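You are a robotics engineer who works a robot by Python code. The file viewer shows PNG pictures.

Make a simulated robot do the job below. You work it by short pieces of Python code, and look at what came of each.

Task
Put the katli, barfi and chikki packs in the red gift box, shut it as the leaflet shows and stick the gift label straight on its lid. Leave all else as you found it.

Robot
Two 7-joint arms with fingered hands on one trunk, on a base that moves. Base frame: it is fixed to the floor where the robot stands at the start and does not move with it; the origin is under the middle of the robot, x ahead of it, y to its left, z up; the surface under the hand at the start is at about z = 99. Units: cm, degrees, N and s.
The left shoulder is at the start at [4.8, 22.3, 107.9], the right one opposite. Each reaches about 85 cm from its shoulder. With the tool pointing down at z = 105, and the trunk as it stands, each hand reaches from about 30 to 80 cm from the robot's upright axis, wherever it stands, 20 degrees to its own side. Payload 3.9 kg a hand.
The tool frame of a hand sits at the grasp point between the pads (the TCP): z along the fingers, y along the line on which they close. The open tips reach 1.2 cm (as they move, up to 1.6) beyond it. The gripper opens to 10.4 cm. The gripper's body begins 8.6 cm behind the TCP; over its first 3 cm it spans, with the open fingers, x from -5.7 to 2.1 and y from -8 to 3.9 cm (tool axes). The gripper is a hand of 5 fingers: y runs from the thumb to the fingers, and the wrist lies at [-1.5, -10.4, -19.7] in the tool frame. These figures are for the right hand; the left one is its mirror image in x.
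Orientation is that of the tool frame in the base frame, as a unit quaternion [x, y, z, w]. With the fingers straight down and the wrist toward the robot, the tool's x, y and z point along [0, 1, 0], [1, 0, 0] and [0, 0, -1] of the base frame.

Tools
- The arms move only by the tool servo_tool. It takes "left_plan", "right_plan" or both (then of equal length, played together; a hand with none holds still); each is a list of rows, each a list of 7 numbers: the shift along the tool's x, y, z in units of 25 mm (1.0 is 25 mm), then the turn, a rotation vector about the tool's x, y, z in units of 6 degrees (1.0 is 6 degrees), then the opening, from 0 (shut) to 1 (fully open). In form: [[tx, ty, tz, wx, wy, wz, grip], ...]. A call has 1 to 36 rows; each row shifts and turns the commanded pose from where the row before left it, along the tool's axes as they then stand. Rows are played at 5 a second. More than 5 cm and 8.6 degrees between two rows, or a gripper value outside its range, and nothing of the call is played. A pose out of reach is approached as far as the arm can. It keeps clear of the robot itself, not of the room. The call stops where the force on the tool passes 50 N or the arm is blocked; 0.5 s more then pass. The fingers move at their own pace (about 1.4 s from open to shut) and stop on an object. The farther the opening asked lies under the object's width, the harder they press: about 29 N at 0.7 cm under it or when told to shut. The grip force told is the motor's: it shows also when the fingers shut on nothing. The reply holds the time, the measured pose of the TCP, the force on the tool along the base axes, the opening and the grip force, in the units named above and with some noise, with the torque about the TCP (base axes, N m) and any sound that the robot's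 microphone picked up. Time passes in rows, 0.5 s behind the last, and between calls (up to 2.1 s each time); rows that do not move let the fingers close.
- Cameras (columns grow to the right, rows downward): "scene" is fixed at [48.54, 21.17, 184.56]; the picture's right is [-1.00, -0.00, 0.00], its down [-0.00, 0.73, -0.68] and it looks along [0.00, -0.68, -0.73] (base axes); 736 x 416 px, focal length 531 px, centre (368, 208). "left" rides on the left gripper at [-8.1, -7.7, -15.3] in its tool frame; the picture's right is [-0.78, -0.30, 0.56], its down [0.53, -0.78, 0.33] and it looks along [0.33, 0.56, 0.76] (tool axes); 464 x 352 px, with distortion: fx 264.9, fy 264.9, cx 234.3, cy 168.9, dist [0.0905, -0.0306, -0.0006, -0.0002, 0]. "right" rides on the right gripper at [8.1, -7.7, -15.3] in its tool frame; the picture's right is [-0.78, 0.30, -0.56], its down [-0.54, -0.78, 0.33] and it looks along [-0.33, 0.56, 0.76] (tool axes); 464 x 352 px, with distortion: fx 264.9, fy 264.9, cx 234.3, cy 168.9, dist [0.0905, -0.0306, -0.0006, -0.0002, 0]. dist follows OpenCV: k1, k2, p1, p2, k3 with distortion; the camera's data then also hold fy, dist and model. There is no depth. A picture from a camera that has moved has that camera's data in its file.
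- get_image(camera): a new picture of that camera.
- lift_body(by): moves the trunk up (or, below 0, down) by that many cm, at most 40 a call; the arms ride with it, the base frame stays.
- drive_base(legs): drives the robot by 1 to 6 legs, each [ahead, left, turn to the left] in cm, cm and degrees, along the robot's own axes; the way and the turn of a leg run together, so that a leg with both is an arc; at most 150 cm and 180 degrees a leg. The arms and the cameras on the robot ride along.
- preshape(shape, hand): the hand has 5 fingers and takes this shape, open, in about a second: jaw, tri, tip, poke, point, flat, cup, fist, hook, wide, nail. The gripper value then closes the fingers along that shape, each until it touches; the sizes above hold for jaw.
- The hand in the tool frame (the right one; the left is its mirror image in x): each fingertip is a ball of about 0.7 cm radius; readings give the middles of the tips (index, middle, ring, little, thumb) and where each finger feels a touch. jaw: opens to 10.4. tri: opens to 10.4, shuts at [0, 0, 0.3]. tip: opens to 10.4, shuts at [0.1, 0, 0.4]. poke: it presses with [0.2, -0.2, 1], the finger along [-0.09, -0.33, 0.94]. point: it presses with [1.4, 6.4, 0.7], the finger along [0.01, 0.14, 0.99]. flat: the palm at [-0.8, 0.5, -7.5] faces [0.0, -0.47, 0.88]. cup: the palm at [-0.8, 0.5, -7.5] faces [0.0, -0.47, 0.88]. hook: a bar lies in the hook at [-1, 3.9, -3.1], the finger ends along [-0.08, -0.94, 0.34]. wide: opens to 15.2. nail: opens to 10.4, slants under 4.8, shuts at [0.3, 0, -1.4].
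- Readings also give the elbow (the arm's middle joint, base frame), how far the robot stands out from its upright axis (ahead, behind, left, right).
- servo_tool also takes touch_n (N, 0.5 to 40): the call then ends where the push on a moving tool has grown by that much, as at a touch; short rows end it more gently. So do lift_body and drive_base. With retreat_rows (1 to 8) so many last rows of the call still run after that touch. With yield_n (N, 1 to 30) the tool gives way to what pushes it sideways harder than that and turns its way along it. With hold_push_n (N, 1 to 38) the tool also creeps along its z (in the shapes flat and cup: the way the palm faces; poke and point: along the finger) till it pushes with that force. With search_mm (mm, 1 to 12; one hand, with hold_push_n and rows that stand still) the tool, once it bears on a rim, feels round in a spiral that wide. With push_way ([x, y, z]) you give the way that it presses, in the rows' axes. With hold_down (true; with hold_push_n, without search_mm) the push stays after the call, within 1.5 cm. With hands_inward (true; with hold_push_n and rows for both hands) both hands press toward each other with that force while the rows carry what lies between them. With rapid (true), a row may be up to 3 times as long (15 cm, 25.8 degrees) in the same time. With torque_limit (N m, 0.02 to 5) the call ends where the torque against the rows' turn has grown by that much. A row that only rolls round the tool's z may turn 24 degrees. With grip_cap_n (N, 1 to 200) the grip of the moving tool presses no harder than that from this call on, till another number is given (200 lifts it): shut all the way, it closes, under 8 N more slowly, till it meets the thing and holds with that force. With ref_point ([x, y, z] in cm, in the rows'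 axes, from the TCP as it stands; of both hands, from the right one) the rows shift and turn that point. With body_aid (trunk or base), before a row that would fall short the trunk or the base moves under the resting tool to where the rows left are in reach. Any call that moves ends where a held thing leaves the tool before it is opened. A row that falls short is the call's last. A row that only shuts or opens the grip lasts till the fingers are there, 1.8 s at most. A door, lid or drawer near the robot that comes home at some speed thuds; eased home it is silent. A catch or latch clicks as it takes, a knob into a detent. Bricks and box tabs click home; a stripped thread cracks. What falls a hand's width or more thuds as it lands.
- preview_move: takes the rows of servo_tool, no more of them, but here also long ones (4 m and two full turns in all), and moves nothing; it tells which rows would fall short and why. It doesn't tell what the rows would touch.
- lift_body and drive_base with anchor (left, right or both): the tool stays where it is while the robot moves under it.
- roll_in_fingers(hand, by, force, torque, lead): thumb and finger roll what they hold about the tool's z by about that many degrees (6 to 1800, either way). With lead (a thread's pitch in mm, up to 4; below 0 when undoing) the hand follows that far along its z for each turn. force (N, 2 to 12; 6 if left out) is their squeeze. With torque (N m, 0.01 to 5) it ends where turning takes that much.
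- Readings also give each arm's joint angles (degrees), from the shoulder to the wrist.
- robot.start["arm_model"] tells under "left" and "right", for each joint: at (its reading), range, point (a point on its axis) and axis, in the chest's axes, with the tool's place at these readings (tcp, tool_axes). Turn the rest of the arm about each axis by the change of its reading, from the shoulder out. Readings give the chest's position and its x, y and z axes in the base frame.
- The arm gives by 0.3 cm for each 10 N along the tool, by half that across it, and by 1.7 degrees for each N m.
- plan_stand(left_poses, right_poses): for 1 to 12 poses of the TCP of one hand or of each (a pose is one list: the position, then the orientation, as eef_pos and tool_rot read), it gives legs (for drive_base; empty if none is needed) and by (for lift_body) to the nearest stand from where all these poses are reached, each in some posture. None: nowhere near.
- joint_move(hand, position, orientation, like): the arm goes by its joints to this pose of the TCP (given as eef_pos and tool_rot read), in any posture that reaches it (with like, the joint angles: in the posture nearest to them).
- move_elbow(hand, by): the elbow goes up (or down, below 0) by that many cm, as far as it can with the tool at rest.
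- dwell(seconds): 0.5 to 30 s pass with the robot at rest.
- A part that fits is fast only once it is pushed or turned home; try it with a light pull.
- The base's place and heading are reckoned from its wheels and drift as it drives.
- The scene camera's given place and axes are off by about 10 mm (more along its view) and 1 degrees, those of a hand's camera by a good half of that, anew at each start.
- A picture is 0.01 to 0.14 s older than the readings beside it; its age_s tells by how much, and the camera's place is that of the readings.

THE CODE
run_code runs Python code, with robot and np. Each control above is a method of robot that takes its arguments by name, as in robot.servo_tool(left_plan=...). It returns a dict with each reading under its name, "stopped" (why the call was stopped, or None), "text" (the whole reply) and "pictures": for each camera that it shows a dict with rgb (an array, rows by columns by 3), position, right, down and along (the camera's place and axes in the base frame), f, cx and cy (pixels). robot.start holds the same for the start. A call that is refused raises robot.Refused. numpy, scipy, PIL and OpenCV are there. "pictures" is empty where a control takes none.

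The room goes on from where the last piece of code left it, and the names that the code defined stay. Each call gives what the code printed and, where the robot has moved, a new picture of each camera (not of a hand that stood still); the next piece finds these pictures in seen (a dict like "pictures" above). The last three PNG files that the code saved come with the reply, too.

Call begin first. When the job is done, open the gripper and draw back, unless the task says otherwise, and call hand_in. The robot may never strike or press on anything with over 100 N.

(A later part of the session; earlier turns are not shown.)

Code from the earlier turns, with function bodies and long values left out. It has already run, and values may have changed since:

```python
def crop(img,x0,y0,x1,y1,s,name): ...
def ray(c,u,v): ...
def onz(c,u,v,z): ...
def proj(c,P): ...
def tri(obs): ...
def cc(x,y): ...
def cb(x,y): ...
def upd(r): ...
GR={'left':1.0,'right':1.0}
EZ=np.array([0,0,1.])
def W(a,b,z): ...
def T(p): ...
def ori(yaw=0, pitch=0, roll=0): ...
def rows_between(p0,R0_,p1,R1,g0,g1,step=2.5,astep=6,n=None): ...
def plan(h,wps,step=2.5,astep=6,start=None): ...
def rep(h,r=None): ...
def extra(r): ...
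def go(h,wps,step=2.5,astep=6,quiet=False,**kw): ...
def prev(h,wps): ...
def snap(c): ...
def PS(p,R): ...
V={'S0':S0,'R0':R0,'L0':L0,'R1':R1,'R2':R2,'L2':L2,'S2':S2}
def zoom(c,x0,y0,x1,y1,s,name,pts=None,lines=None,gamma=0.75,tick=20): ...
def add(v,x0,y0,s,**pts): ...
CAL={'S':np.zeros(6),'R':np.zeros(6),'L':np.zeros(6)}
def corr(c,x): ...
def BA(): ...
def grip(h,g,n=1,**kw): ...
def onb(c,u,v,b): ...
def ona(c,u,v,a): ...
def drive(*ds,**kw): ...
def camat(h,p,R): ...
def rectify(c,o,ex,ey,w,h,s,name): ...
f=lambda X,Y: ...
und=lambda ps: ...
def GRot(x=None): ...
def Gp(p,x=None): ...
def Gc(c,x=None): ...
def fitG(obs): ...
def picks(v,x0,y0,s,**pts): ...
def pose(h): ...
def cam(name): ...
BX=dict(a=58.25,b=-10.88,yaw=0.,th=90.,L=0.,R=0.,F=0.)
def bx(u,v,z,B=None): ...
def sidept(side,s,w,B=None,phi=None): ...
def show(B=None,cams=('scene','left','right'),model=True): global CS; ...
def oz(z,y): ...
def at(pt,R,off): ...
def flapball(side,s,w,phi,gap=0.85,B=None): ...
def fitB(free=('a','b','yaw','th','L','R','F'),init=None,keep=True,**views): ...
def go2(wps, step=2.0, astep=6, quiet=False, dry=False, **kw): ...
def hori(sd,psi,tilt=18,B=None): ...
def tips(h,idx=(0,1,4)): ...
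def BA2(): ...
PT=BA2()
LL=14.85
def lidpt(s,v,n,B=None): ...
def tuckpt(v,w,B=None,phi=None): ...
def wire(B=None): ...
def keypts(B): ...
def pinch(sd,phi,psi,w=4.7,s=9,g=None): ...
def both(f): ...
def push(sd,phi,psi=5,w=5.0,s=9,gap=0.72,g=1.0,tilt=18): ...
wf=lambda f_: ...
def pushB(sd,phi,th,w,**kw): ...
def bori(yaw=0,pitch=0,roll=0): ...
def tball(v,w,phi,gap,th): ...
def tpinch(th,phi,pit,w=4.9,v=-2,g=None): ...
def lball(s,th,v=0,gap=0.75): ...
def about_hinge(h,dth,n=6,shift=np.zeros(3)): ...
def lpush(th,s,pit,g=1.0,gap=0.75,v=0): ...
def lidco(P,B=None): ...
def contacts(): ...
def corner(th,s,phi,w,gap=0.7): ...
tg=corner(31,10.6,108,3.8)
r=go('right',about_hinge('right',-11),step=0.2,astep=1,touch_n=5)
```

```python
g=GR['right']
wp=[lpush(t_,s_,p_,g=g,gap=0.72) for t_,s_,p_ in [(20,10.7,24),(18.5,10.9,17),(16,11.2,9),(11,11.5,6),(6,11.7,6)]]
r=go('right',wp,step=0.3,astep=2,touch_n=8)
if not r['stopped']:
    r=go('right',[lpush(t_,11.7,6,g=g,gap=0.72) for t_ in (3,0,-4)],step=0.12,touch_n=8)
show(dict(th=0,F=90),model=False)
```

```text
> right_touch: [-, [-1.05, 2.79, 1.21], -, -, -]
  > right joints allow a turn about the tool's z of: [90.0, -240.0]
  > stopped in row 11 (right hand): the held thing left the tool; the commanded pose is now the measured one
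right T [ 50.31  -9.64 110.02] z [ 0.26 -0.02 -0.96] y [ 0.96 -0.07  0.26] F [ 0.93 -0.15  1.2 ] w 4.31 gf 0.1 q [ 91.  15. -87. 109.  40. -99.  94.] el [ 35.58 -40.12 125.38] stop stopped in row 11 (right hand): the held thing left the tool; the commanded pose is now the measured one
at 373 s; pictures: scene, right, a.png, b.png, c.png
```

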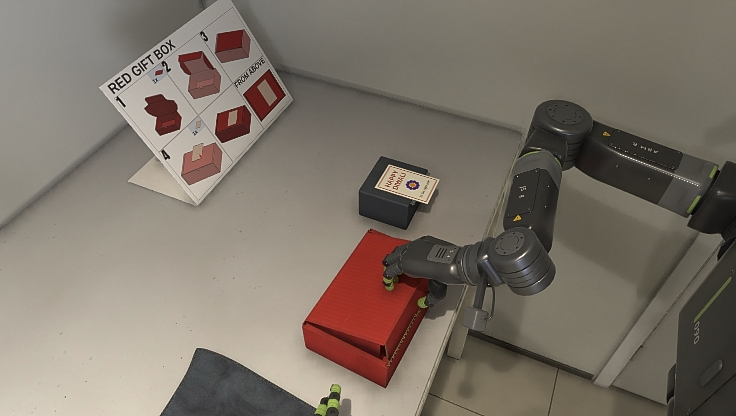

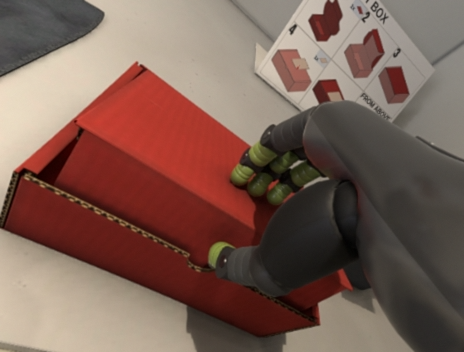

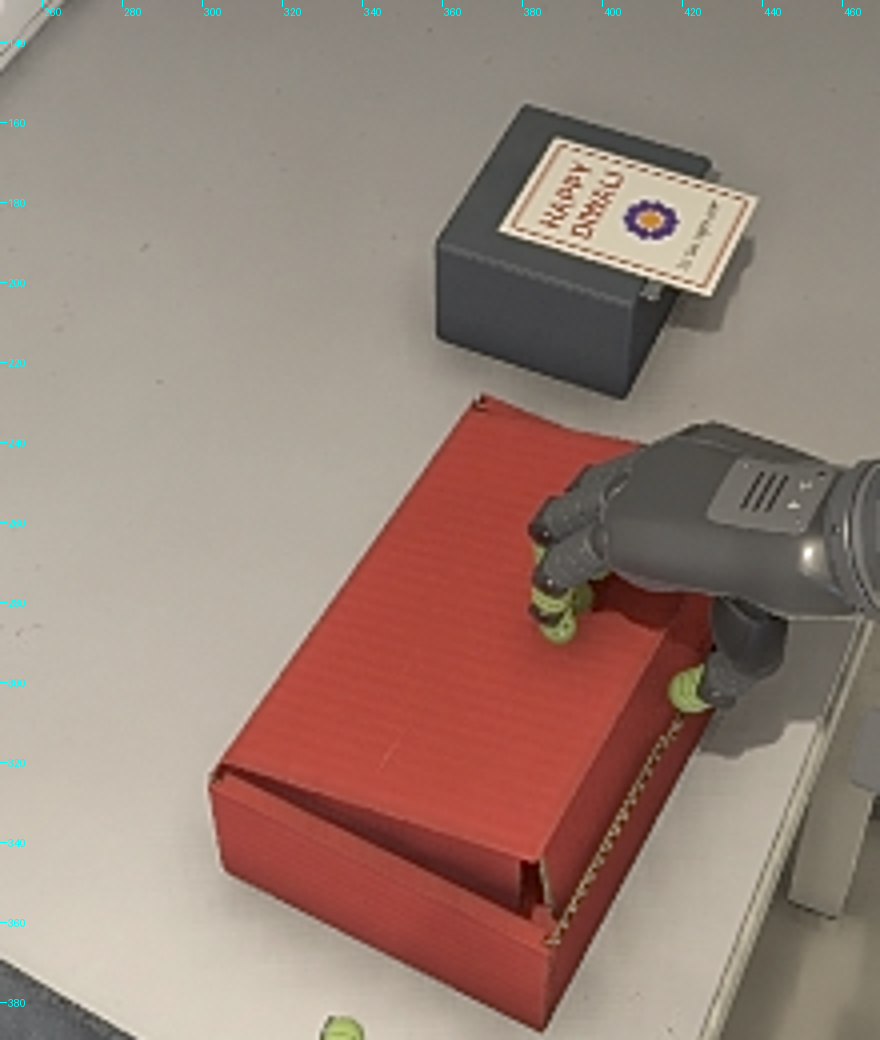

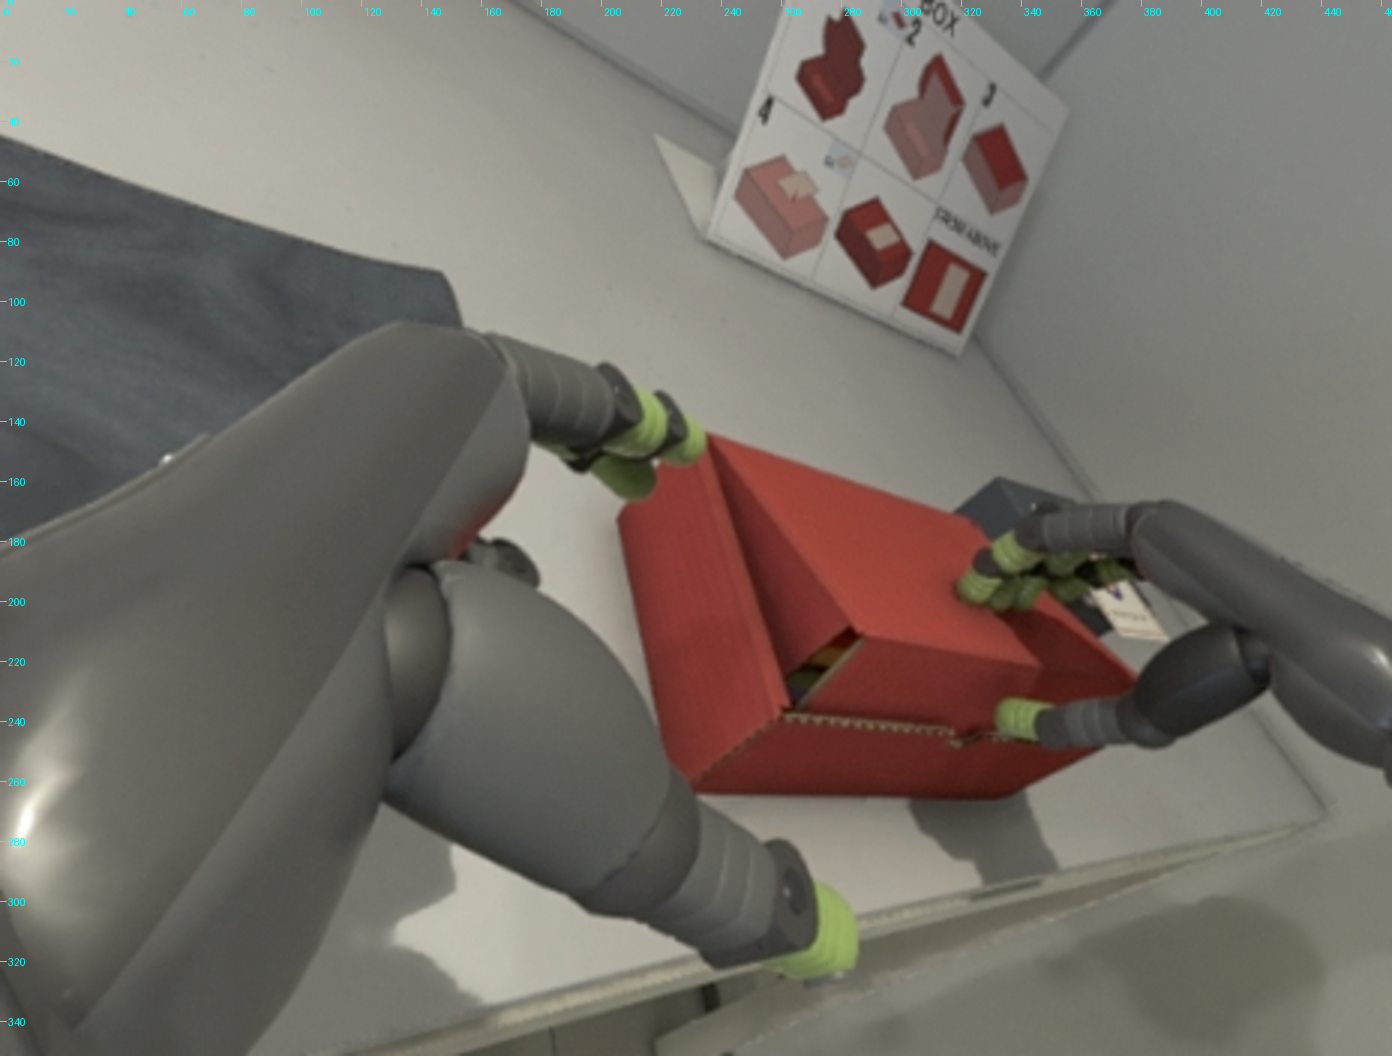

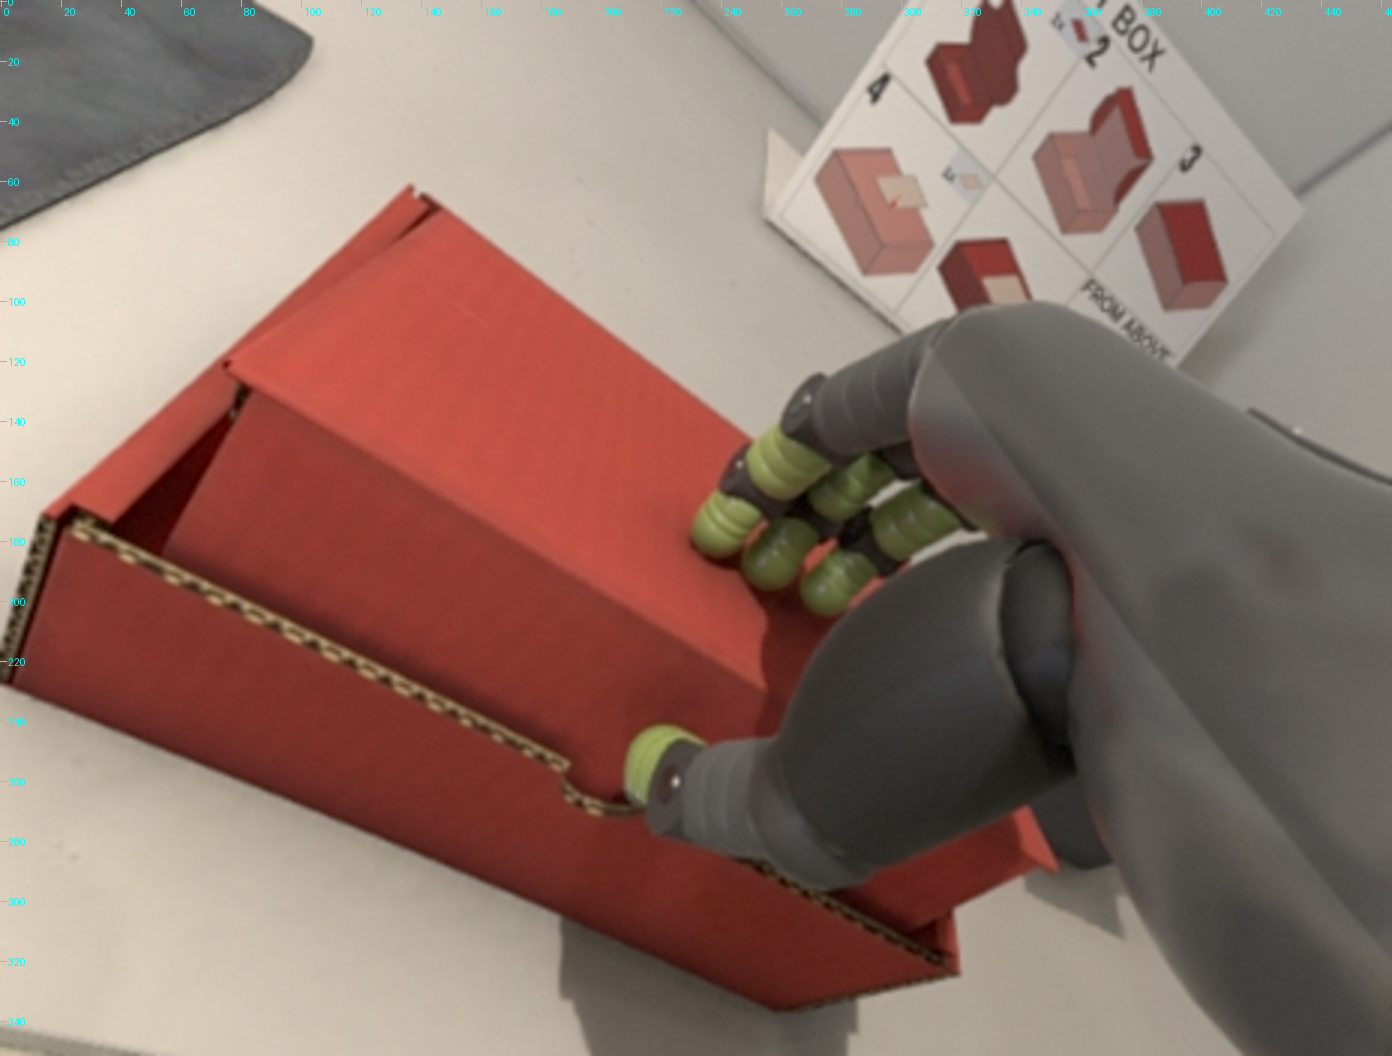

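```python
wp=[lpush(t_,s_,p_,g=g,gap=0.72) for t_,s_,p_ in [(16,11.2,9),(11,11.5,6),(6,11.7,6)]]
r=go('right',wp,step=0.3,astep=2,touch_n=8)
if not r['stopped']:
    r=go('right',[lpush(t_,11.7,6,g=g,gap=0.72) for t_ in (3,0,-4)],step=0.12,touch_n=8)
print(r['right_fingertips'],[T(t) for t in tips('right')])
show(dict(th=0,F=90),model=False)
```

```text
> right_touch: [-, [-0.72, 2.74, 1.15], -, -, -]
  > right joints allow a turn about the tool's z of: [100.0, -230.0]
right T [ 48.7   -9.48 108.68] z [ 0.11 -0.01 -0.99] y [ 0.99 -0.07  0.11] F [ 0.65 -1.03  1.4 ] w 4.3 gf 0.1 q [ 89.  14. -84. 107.  47. -99.  91.] el [ 35.45 -40.26 124.13] stop None
  > right_touch: [-, [-1.02, 2.65, 1.13], -, -, -]
  > right joints allow a turn about the tool's z of: [100.0, -230.0]
  > stopped in row 18 (right hand): the force on the tool changed by as much as was asked; the commanded pose now lies on the row's line, as far along as the tool got
right T [ 48.82  -9.41 106.95] z [ 0.11 -0.   -0.99] y [ 0.99 -0.08  0.11] F [ 0.75 -1.53  0.7 ] w 4.43 gf 0.0 q [ 87.  15. -85. 107.  45. -98.  92.] el [ 35.42 -40.05 123.39] stop stopped in row 18 (right hand): the force on the tool changed by as much as was asked; the commanded pose now lies on the row's line, as far along as the tool got
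[[0.54, 2.96, 0.47], [-1.1, 2.96, 0.44], [-2.71, 2.9, 0.09], [-4.3, 3.13, -1.22], [-0.01, -2.98, 0.3]] [array([ 51.85,  -9.09, 106.8 ]), array([ 51.72, -10.73, 106.82]), array([ 45.9 ,  -9.19, 106.34])]
at 384 s; pictures: scene, right, a.png, b.png, c.png
```

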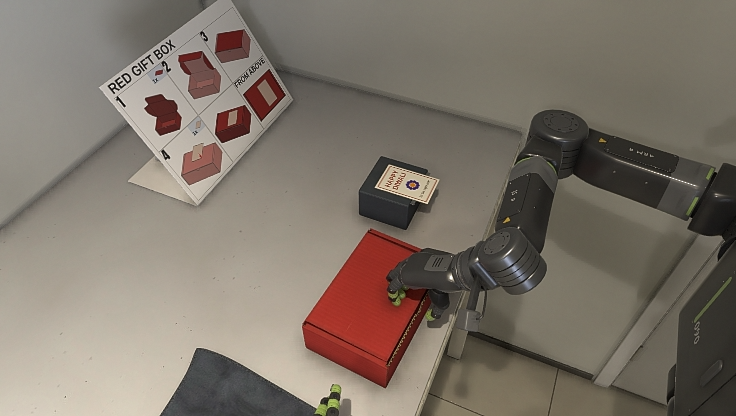

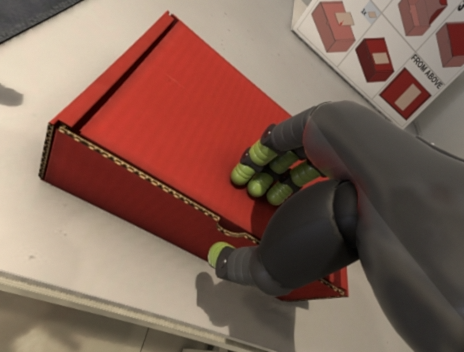

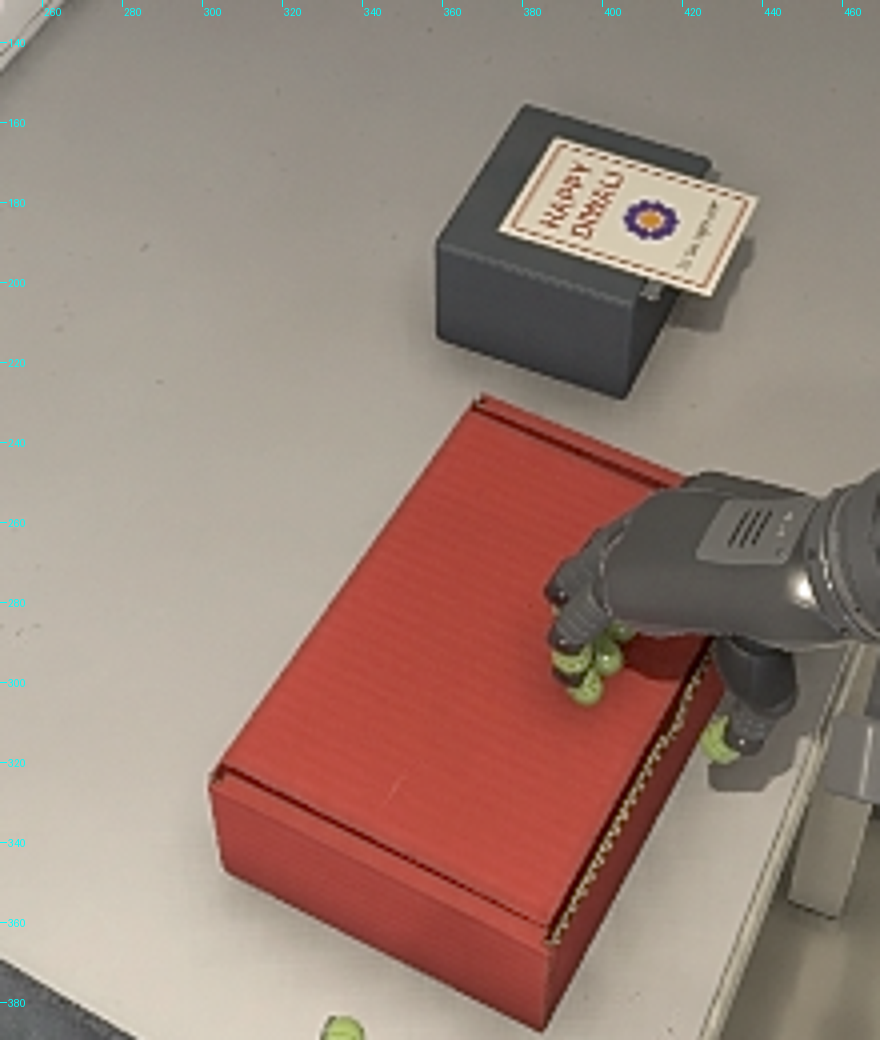

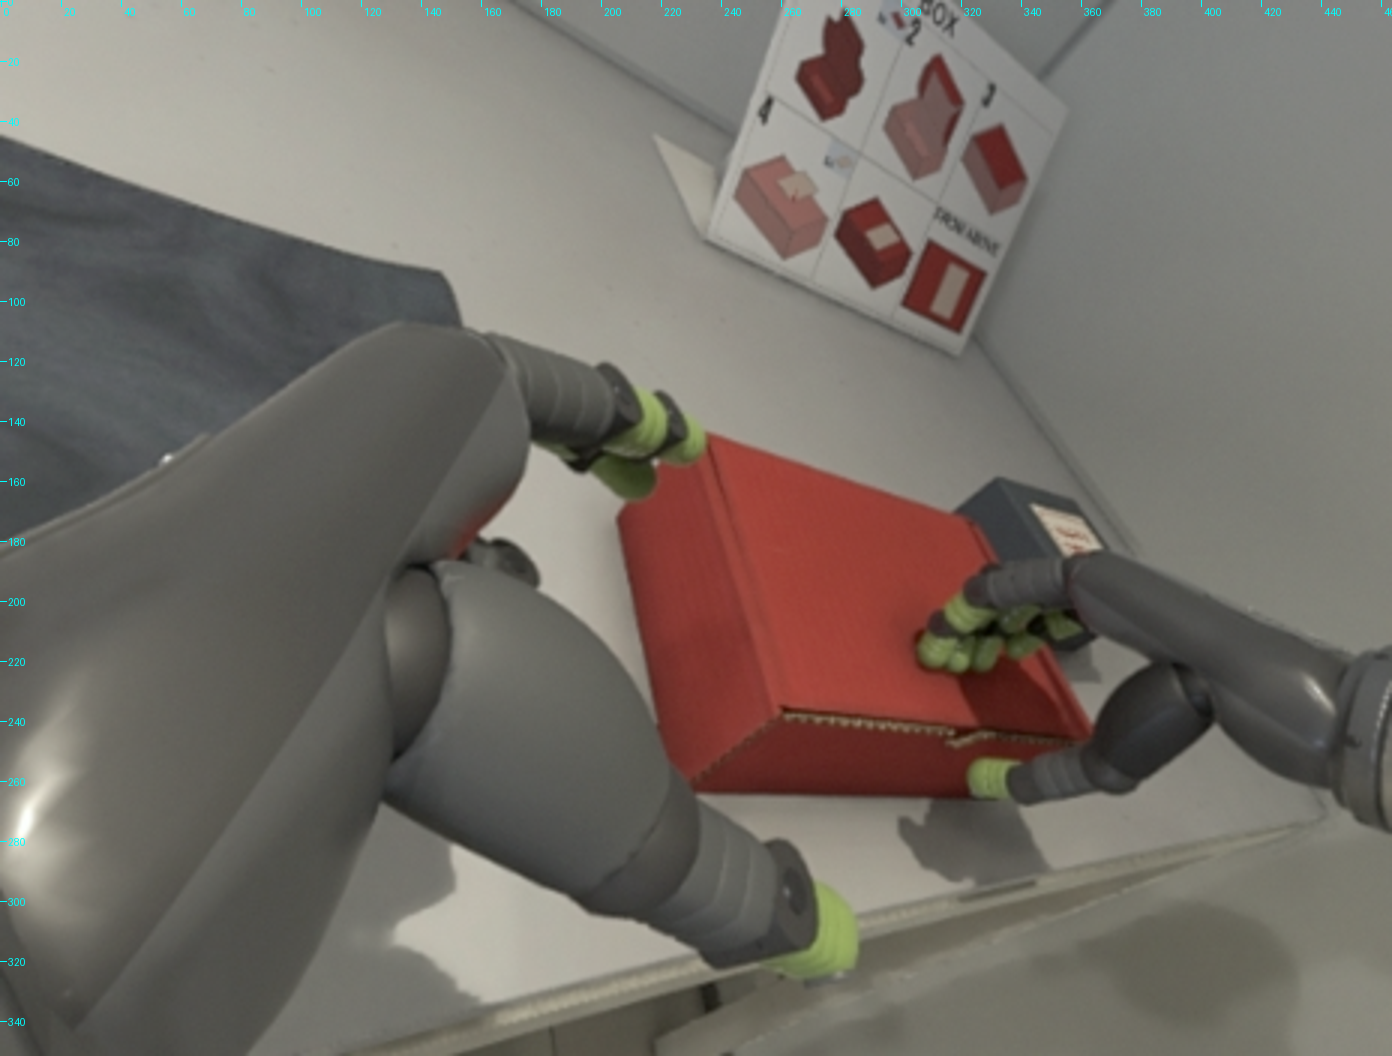

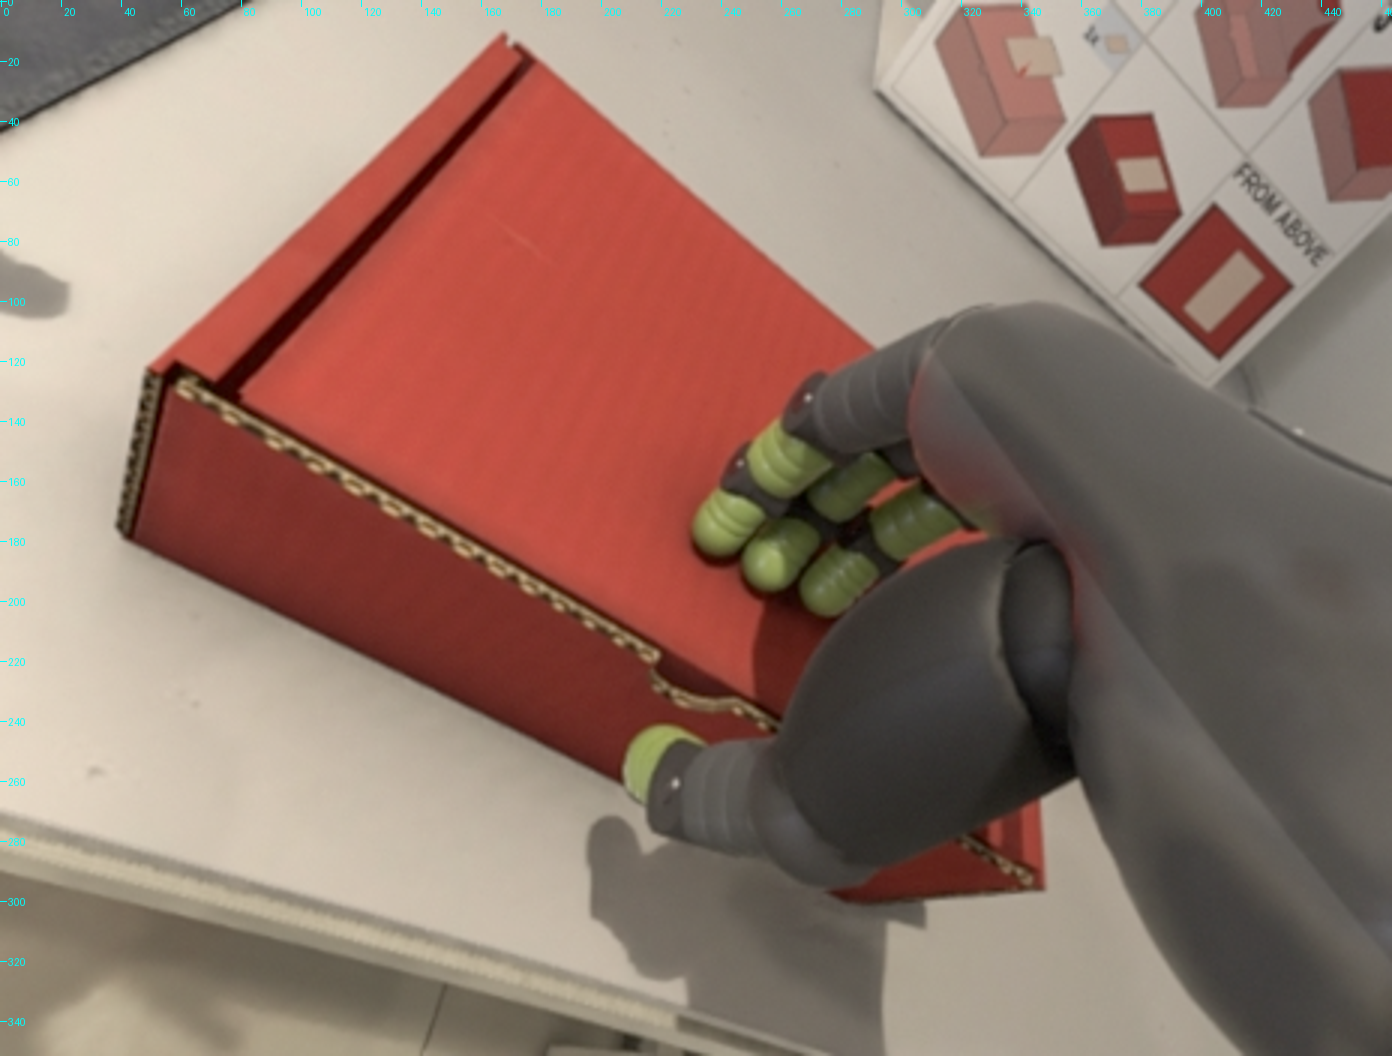

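```python
r=upd(robot.dwell(seconds=5));extra(r)
p,R=pose('right')
r=go('right',[(p+EZ*2,R)],step=0.3,quiet=True)
r=go('right',[(W(48,-14,116),bori(0,20),1.0)],step=1.5)
r=upd(robot.dwell(seconds=3));extra(r)
BX.update(th=0,F=90)
show(model=False)
```

```text
> right_touch: [-, [-1.01, 2.77, 1.19], -, -, -]
  > right joints allow a turn about the tool's z of: [80.0, -250.0]
right T [ 48.06 -13.87 115.9 ] z [ 0.34 -0.02 -0.94] y [ 0.94 -0.07  0.34] F [-0.5 -0.1  0. ] w 9.55 gf 0.1 q [  94.   22.  -82.  120.   40. -104.   92.] el [ 34.52 -44.21 127.21] stop None
at 400 s; pictures: scene, right, a.png, b.png, c.png
```

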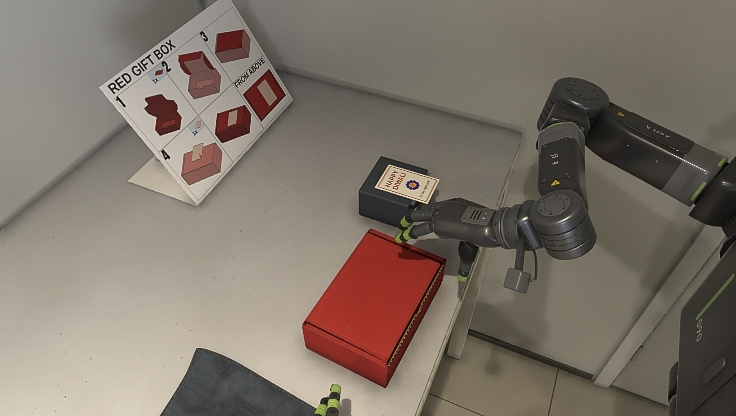

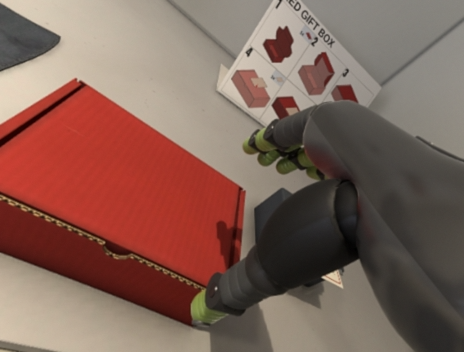

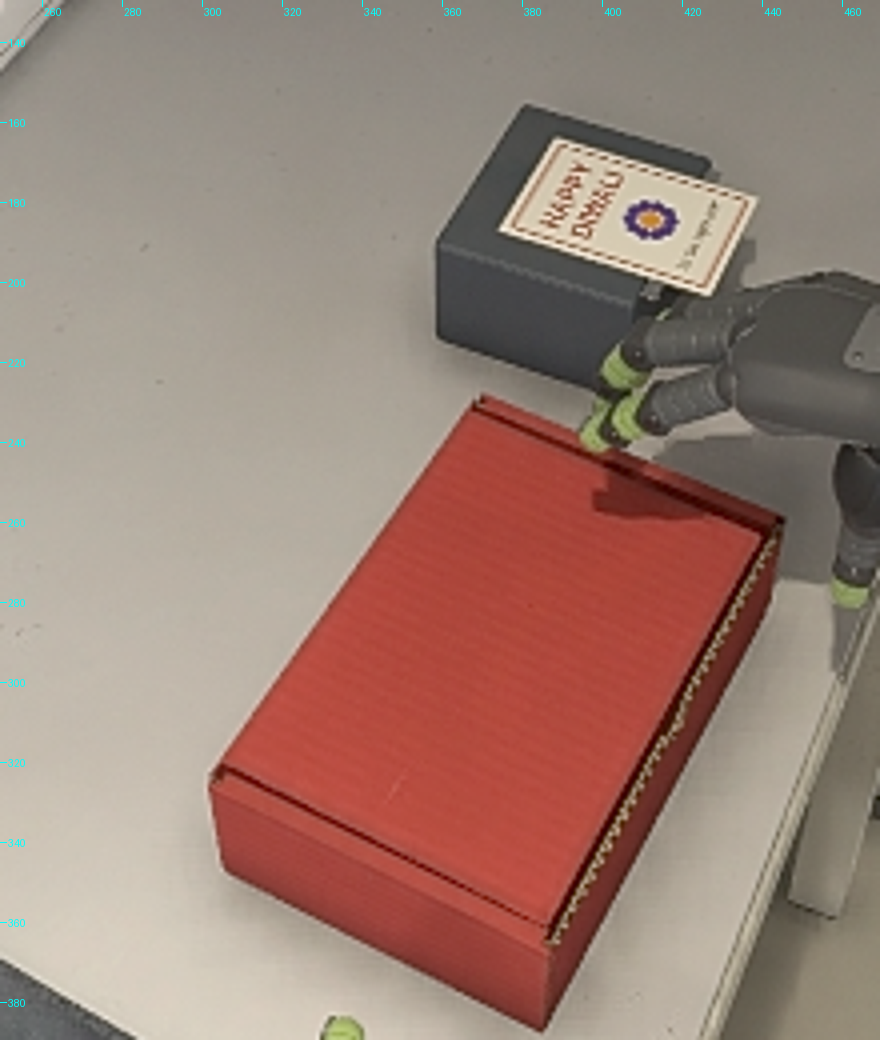

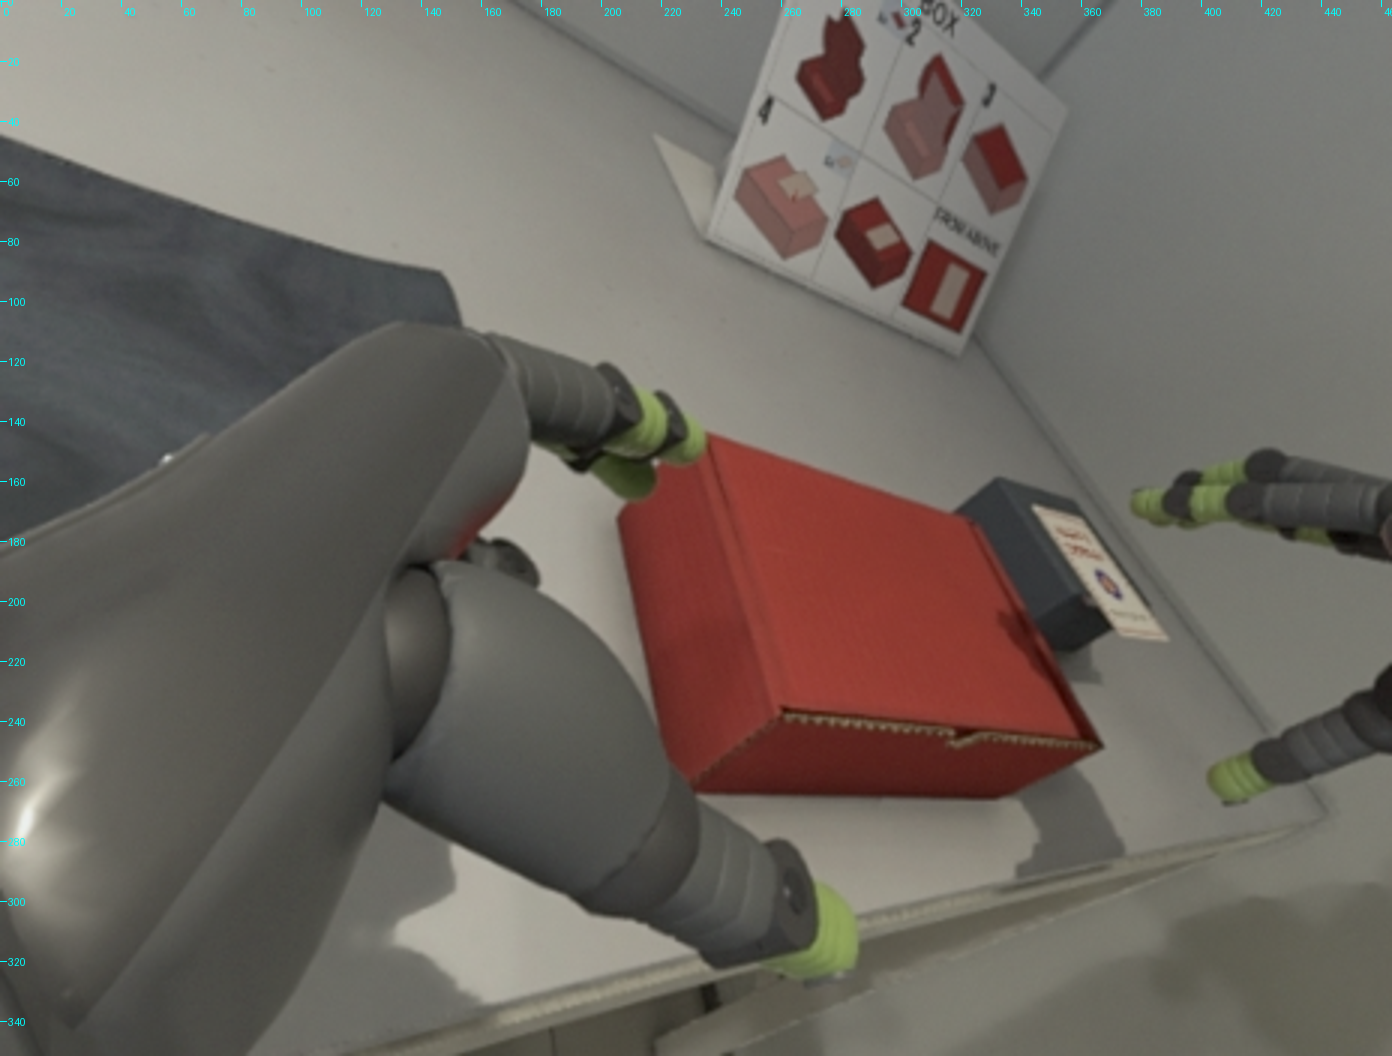

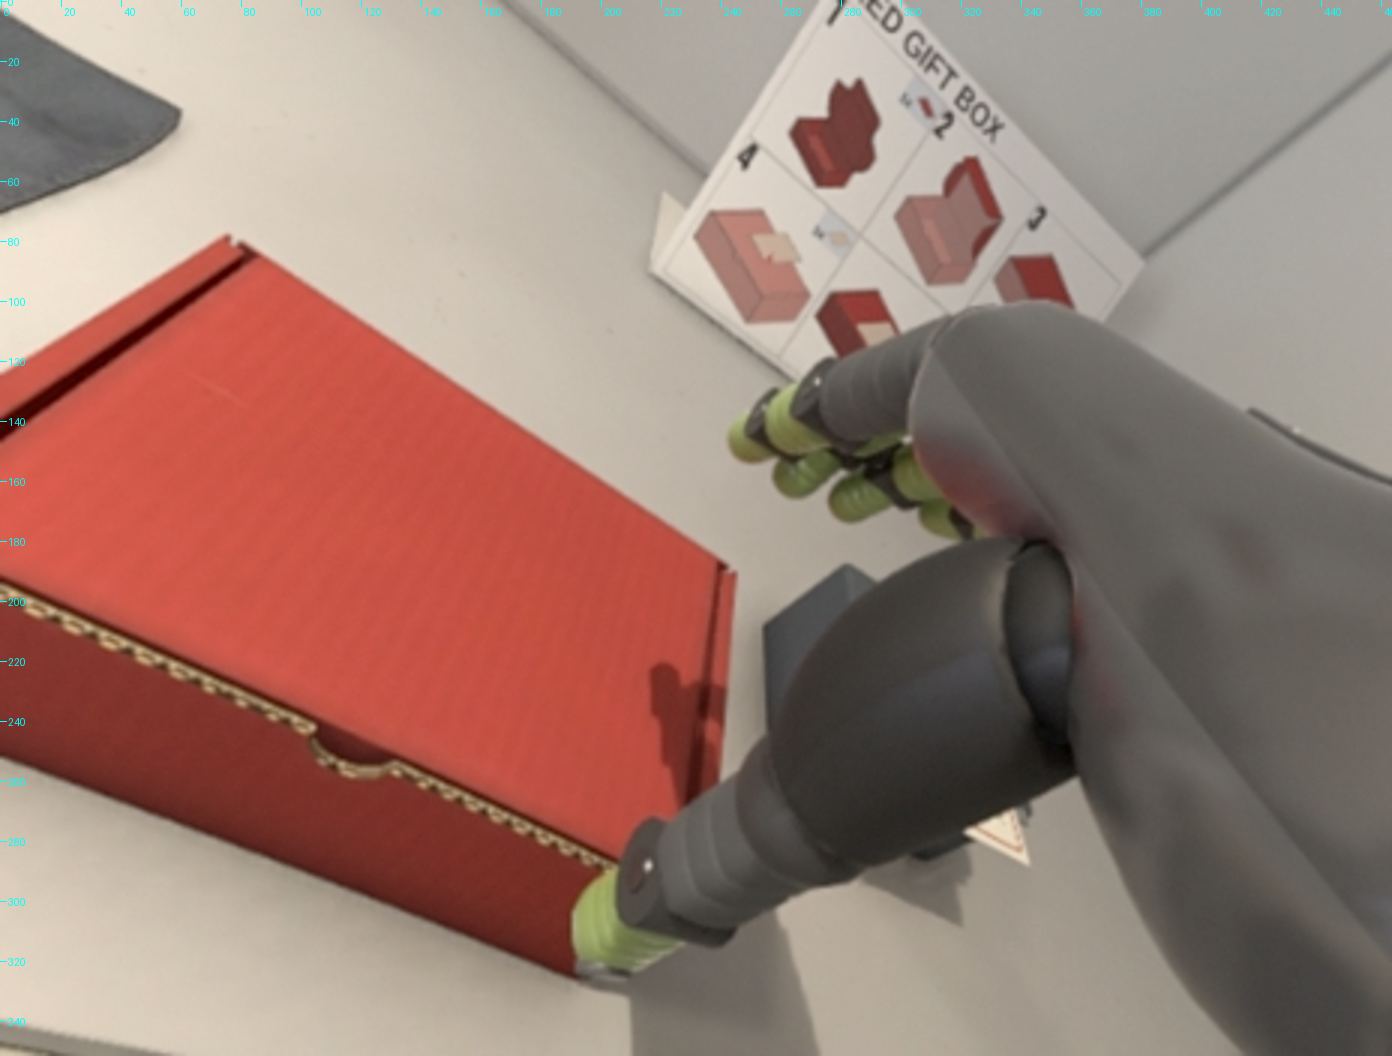

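```python
fitB(free=('a','b','yaw'),scene=dict(FLt=(548,950),FLb=(543,1031),BLt=(208,785),BLb=(224,870),FRt=(785,520),BRt=(483,394)),left=dict(FRt=(1104,746),FRb=(1002,799),FLt=(775,716)),right=dict(BLt=(229,234),BRt=(737,573)))
r=upd(robot.preshape(shape='tri',hand='right'))
pre=W(47,-36.75,109.8)
wp=[(W(47,-36.75,116),ori(0,45),0.3),(pre,ori(0,70)),(W(56,-36.75,106.4),ori(0,70))]
prev('right',wp)
prev('right',wp+[(W(50,-36.75,113),ori(0,70)),(W(51.5,-11.7,113),ori(-4,70)),(W(51.5,-11.7,109.5),ori(-4,70))])
```

```text
{'a': 55.7, 'b': -10.1, 'yaw': -4.4, 'th': 0, 'L': 97.7, 'R': 103.5, 'F': 90} res [0.5 0.7 0.7 0.2 1.  0.8 1.4 0.3 2.7 1.3 0.5]
right hand would fall short: row 3, 4 (row 3: joint 4 at its end (1 is at the shoulder); short by 4.7 cm and 5.0 degrees; another posture of the arm reaches the last pose; with body_aid the robot looks for a place from which the rows are in reach)
right fingertips at the last pose, as now bent (base frame): [[40.2, -55.3, 111.6], [39.7, -57.0, 111.7], [31.9, -55.7, 107.5], [31.1, -56.4, 107.4], [36.1, -54.5, 100.6]]
right hand would fall short: row 3, 4 (row 3: joint 4 at its end (1 is at the shoulder); short by 4.7 cm and 5.0 degrees; another posture of the arm reaches the last pose; with body_aid the robot looks for a place from which the rows are in reach)
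right fingertips at the last pose, as now bent (base frame): [[45.4, -30.5, 114.8], [44.7, -32.2, 114.9], [37.0, -30.2, 110.7], [36.0, -31.0, 110.7], [41.3, -29.5, 103.8]]
at 403 s; pictures: scene
```

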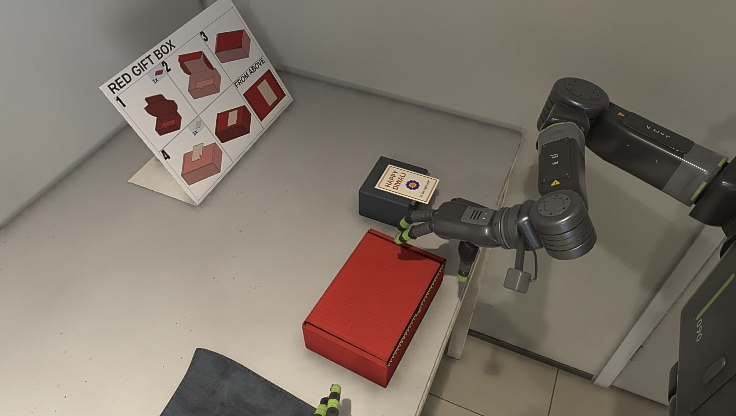

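```python
r=drive((-7,6,-8))
wp=[(W(46,-36.75,116),ori(0,45),0.3),(W(47.5,-36.75,109.5),ori(0,70)),(W(56,-36.75,106.4),ori(0,70))]
prev('right',wp+[(W(50,-36.75,113),ori(0,70)),(W(51.5,-11.7,113),ori(-4,70)),(W(51.5,-11.7,109.5),ori(-4,70))])
r=go('right',wp[:1])
V['R7']=snap('right');V['L7']=snap('left')
for n in ('FLt','FLb','FRt','FRb','BLt','BRt','BLb'): PT['c_'+n]=keypts(BX)[n]
sel=[PT[n] for n in PT if n[:2] in('la','fl','le','di','c_') and n[:4]!='flap']
zoom(Gc(corr(V['R7'],CAL['R'])),0,80,340,352,4,'a.png',pts=sel)
zoom(Gc(corr(V['L7'],CAL['L'])),180,50,440,300,4,'b.png',pts=sel)
```

```text
robot [-4.47 -5.06  0.  ] -29.9
right T [ 40.83 -13.68 115.81] z [ 0.34 -0.07 -0.94] y [ 0.92 -0.19  0.34] F [-0.05  0.63  0.6 ] w 10.21 gf 0.0 q [  94.   22.  -82.  120.   40. -104.   92.] el [ 23.22 -41.74 127.64] stop None
left T [ 42.95  12.9  114.78] z [-0.12 -0.94 -0.31] y [ 0.99 -0.13  0.  ] F [ 0.31  0.56 -0.7 ] w 9.61 gf 0.0 q [ 13.  69.  -8. 110. 121. -38.  29.] el [  7.5   46.43 114.11] stop None
every row is in reach
right fingertips at the last pose, as now bent (base frame): [[45.6, -30.5, 114.8], [44.9, -32.1, 114.9], [37.1, -30.1, 110.7], [36.1, -30.8, 110.8], [41.5, -29.5, 103.8]]
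  > right joints allow a turn about the tool's z of: [110.0, -40.0]
right T [ 46.05 -36.76 116.01] z [ 0.71 -0.   -0.71] y [ 0.71 -0.    0.71] F [0.29 0.34 0.1 ] w 2.86 gf 0.0 q [ 78.  69. -83. 124.   4. -48.  84.] el [  3.25 -58.84 123.41] stop None
at 411 s; pictures: scene, right, left, a.png, b.png
```

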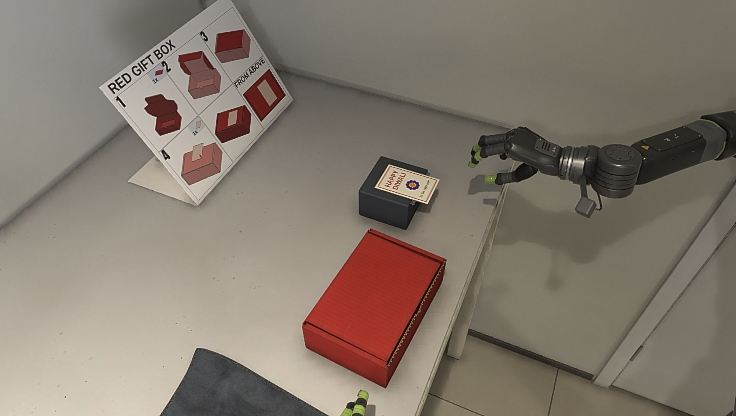

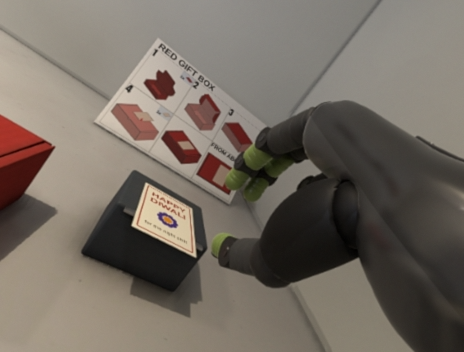

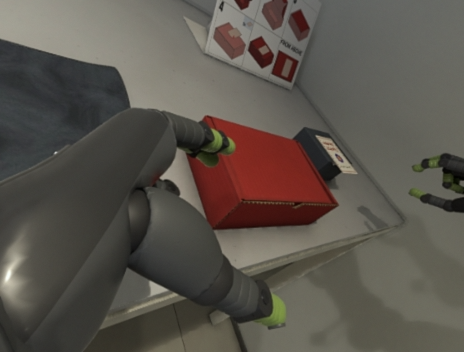

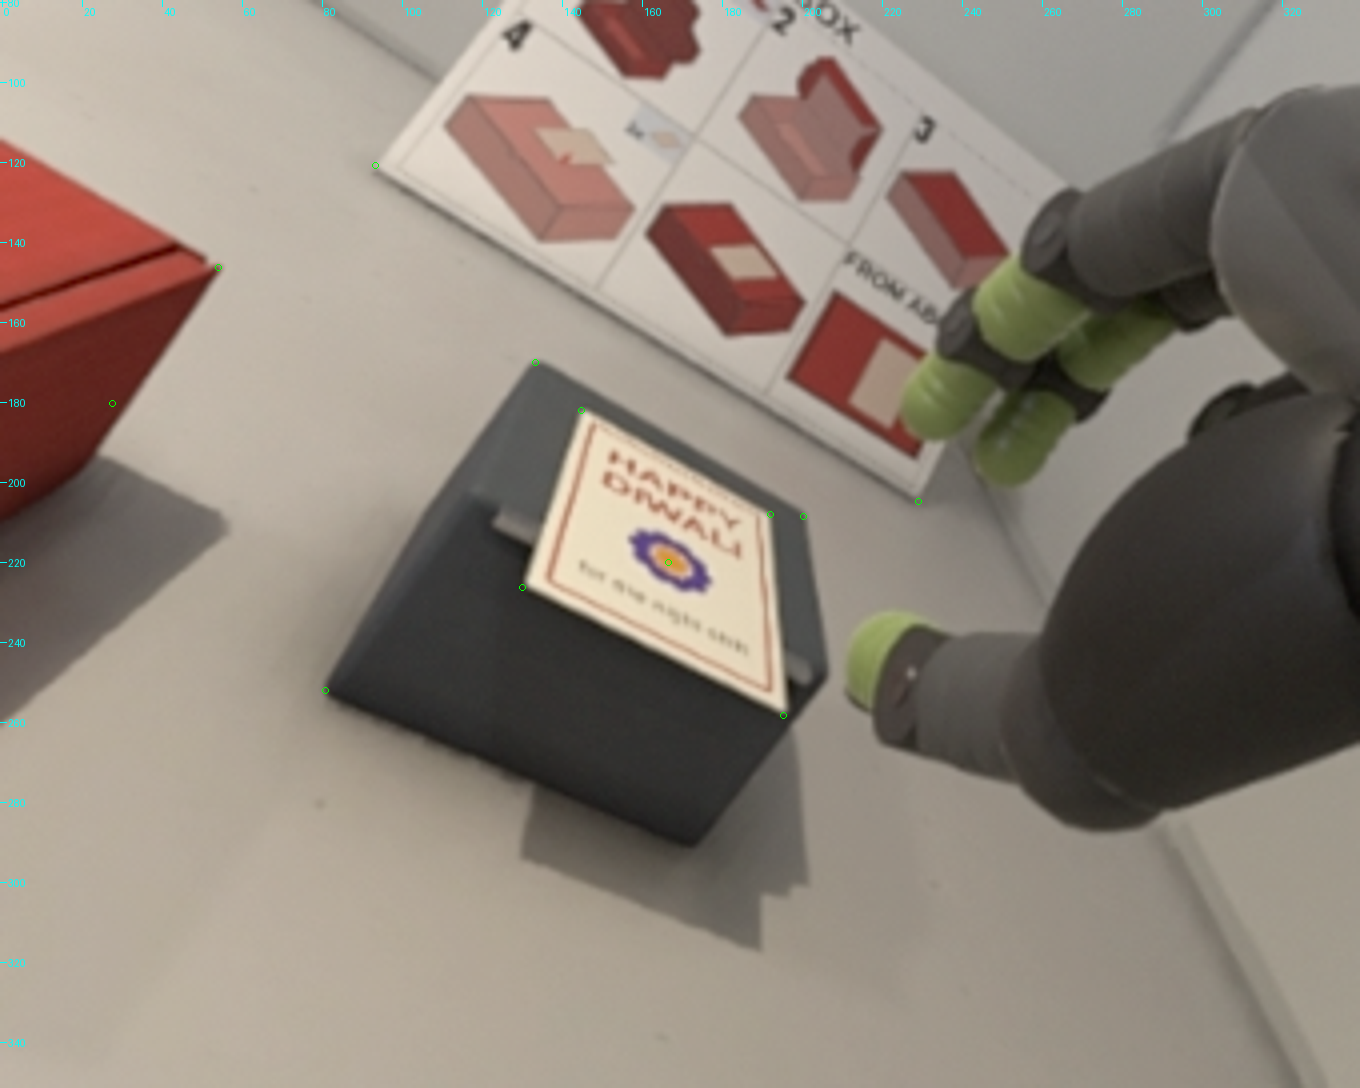

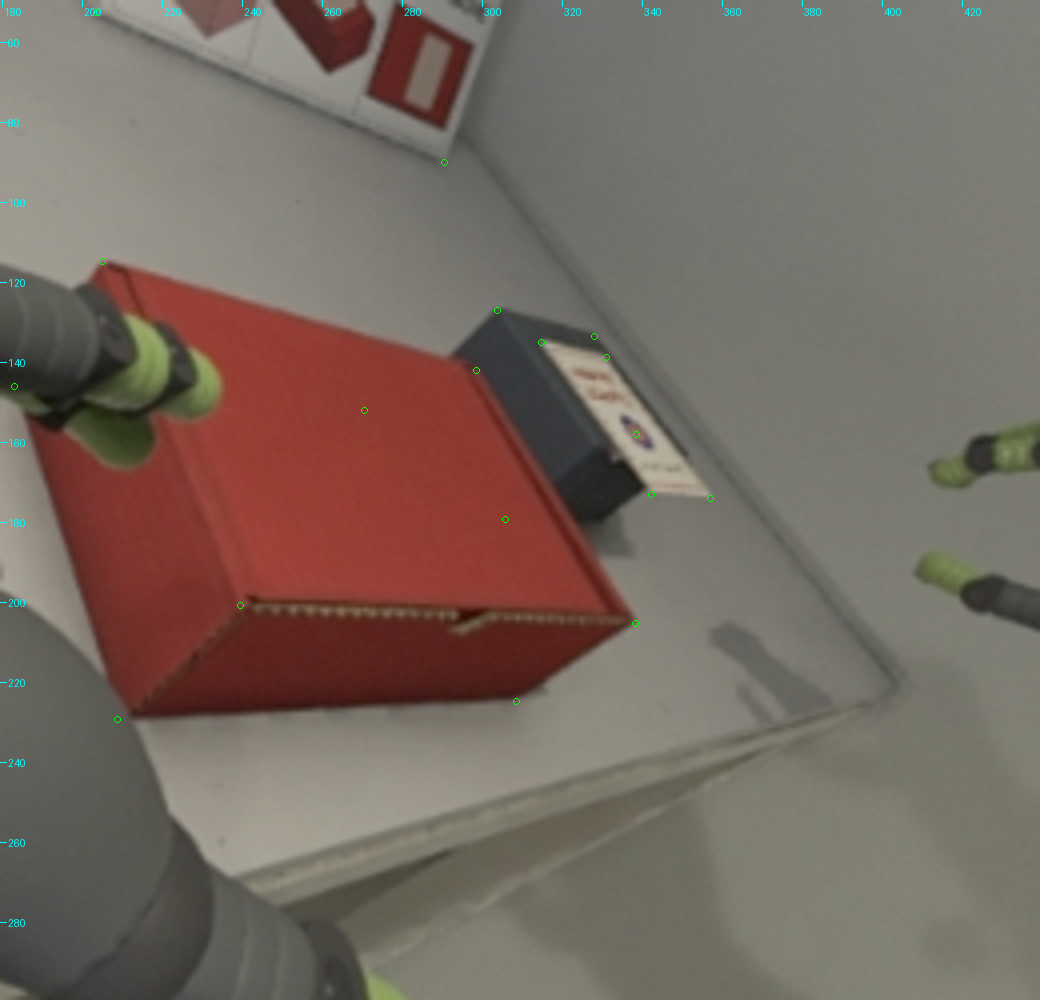

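```python
o7=picks('R7',0,80,4,lab_BL=(584,410),lab_BR=(768,512),lab_FL=(524,582),lab_FR=(787,713),flower=(670,561),disp_FLb=(326,690),disp_BLt=(538,360),disp_BRt=(805,513),leaf_BL=(373,168),leaf_BR=(917,500),c_BRt=(222,267))
o7+=picks('L7',180,50,4,lab_BL=(541,341),lab_FL=(650,491),lab_FR=(712,495),flower=(637,433),leaf_BR=(446,158),c_FRt=(636,621),c_BLt=(105,259),c_FRb=(517,698))
fitG(o7)
r=go('right',[(W(48,-36.75,109.3),ori(0,70)),(W(52.8,-36.75,106.9),ori(0,70))],step=1.2,astep=4,touch_n=4)
print(r['right_fingertips'])
LAB=[[PT[n] for n in ('lab_FL','lab_FR','lab_BR','lab_BL','lab_FL')]]
c=cam('right');zoom(c,80,80,400,352,4,'a.png',lines=LAB,gamma=0.55)
c=cam('left');zoom(c,270,100,464,260,6,'b.png',gamma=0.55)
```

```text
G [-0.19 -0.48 -0.72] [ 0.02 -0.52  0.  ] rms 0.4088677110210771
[[-0.31  0.72  0.37 -0.59 -0.07  0.71 -0.33 -0.27  0.47  0.13 -0.07 -0.2  -0.01 -0.67 -0.41 -0.7  -0.24 -0.61 -0.18]
 [-0.12  0.27  0.84 -0.08 -0.04 -0.49  0.37  0.33 -0.74  0.03  0.12 -0.02  0.25  0.21 -0.    0.68 -0.03  0.39  0.39]]
  > right joints allow a turn about the tool's z of: [220.0, -120.0]
right T [ 52.91 -36.66 106.78] z [ 0.94  0.   -0.34] y [0.34 0.   0.94] F [ 0.2  0.3 -0.5] w 2.86 gf 0.0 q [ 53.  53. -80.  97. -65. -50. 130.] el [  7.65 -54.75 113.29] stop None
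[[0.8, 2.27, 0.42], [-0.85, 2.27, 0.4], [-2.45, -0.72, -5.54], [-3.79, -0.9, -6.09], [-0.08, -2.42, 0.3]]
at 420 s; pictures: scene, right, a.png, b.png
```

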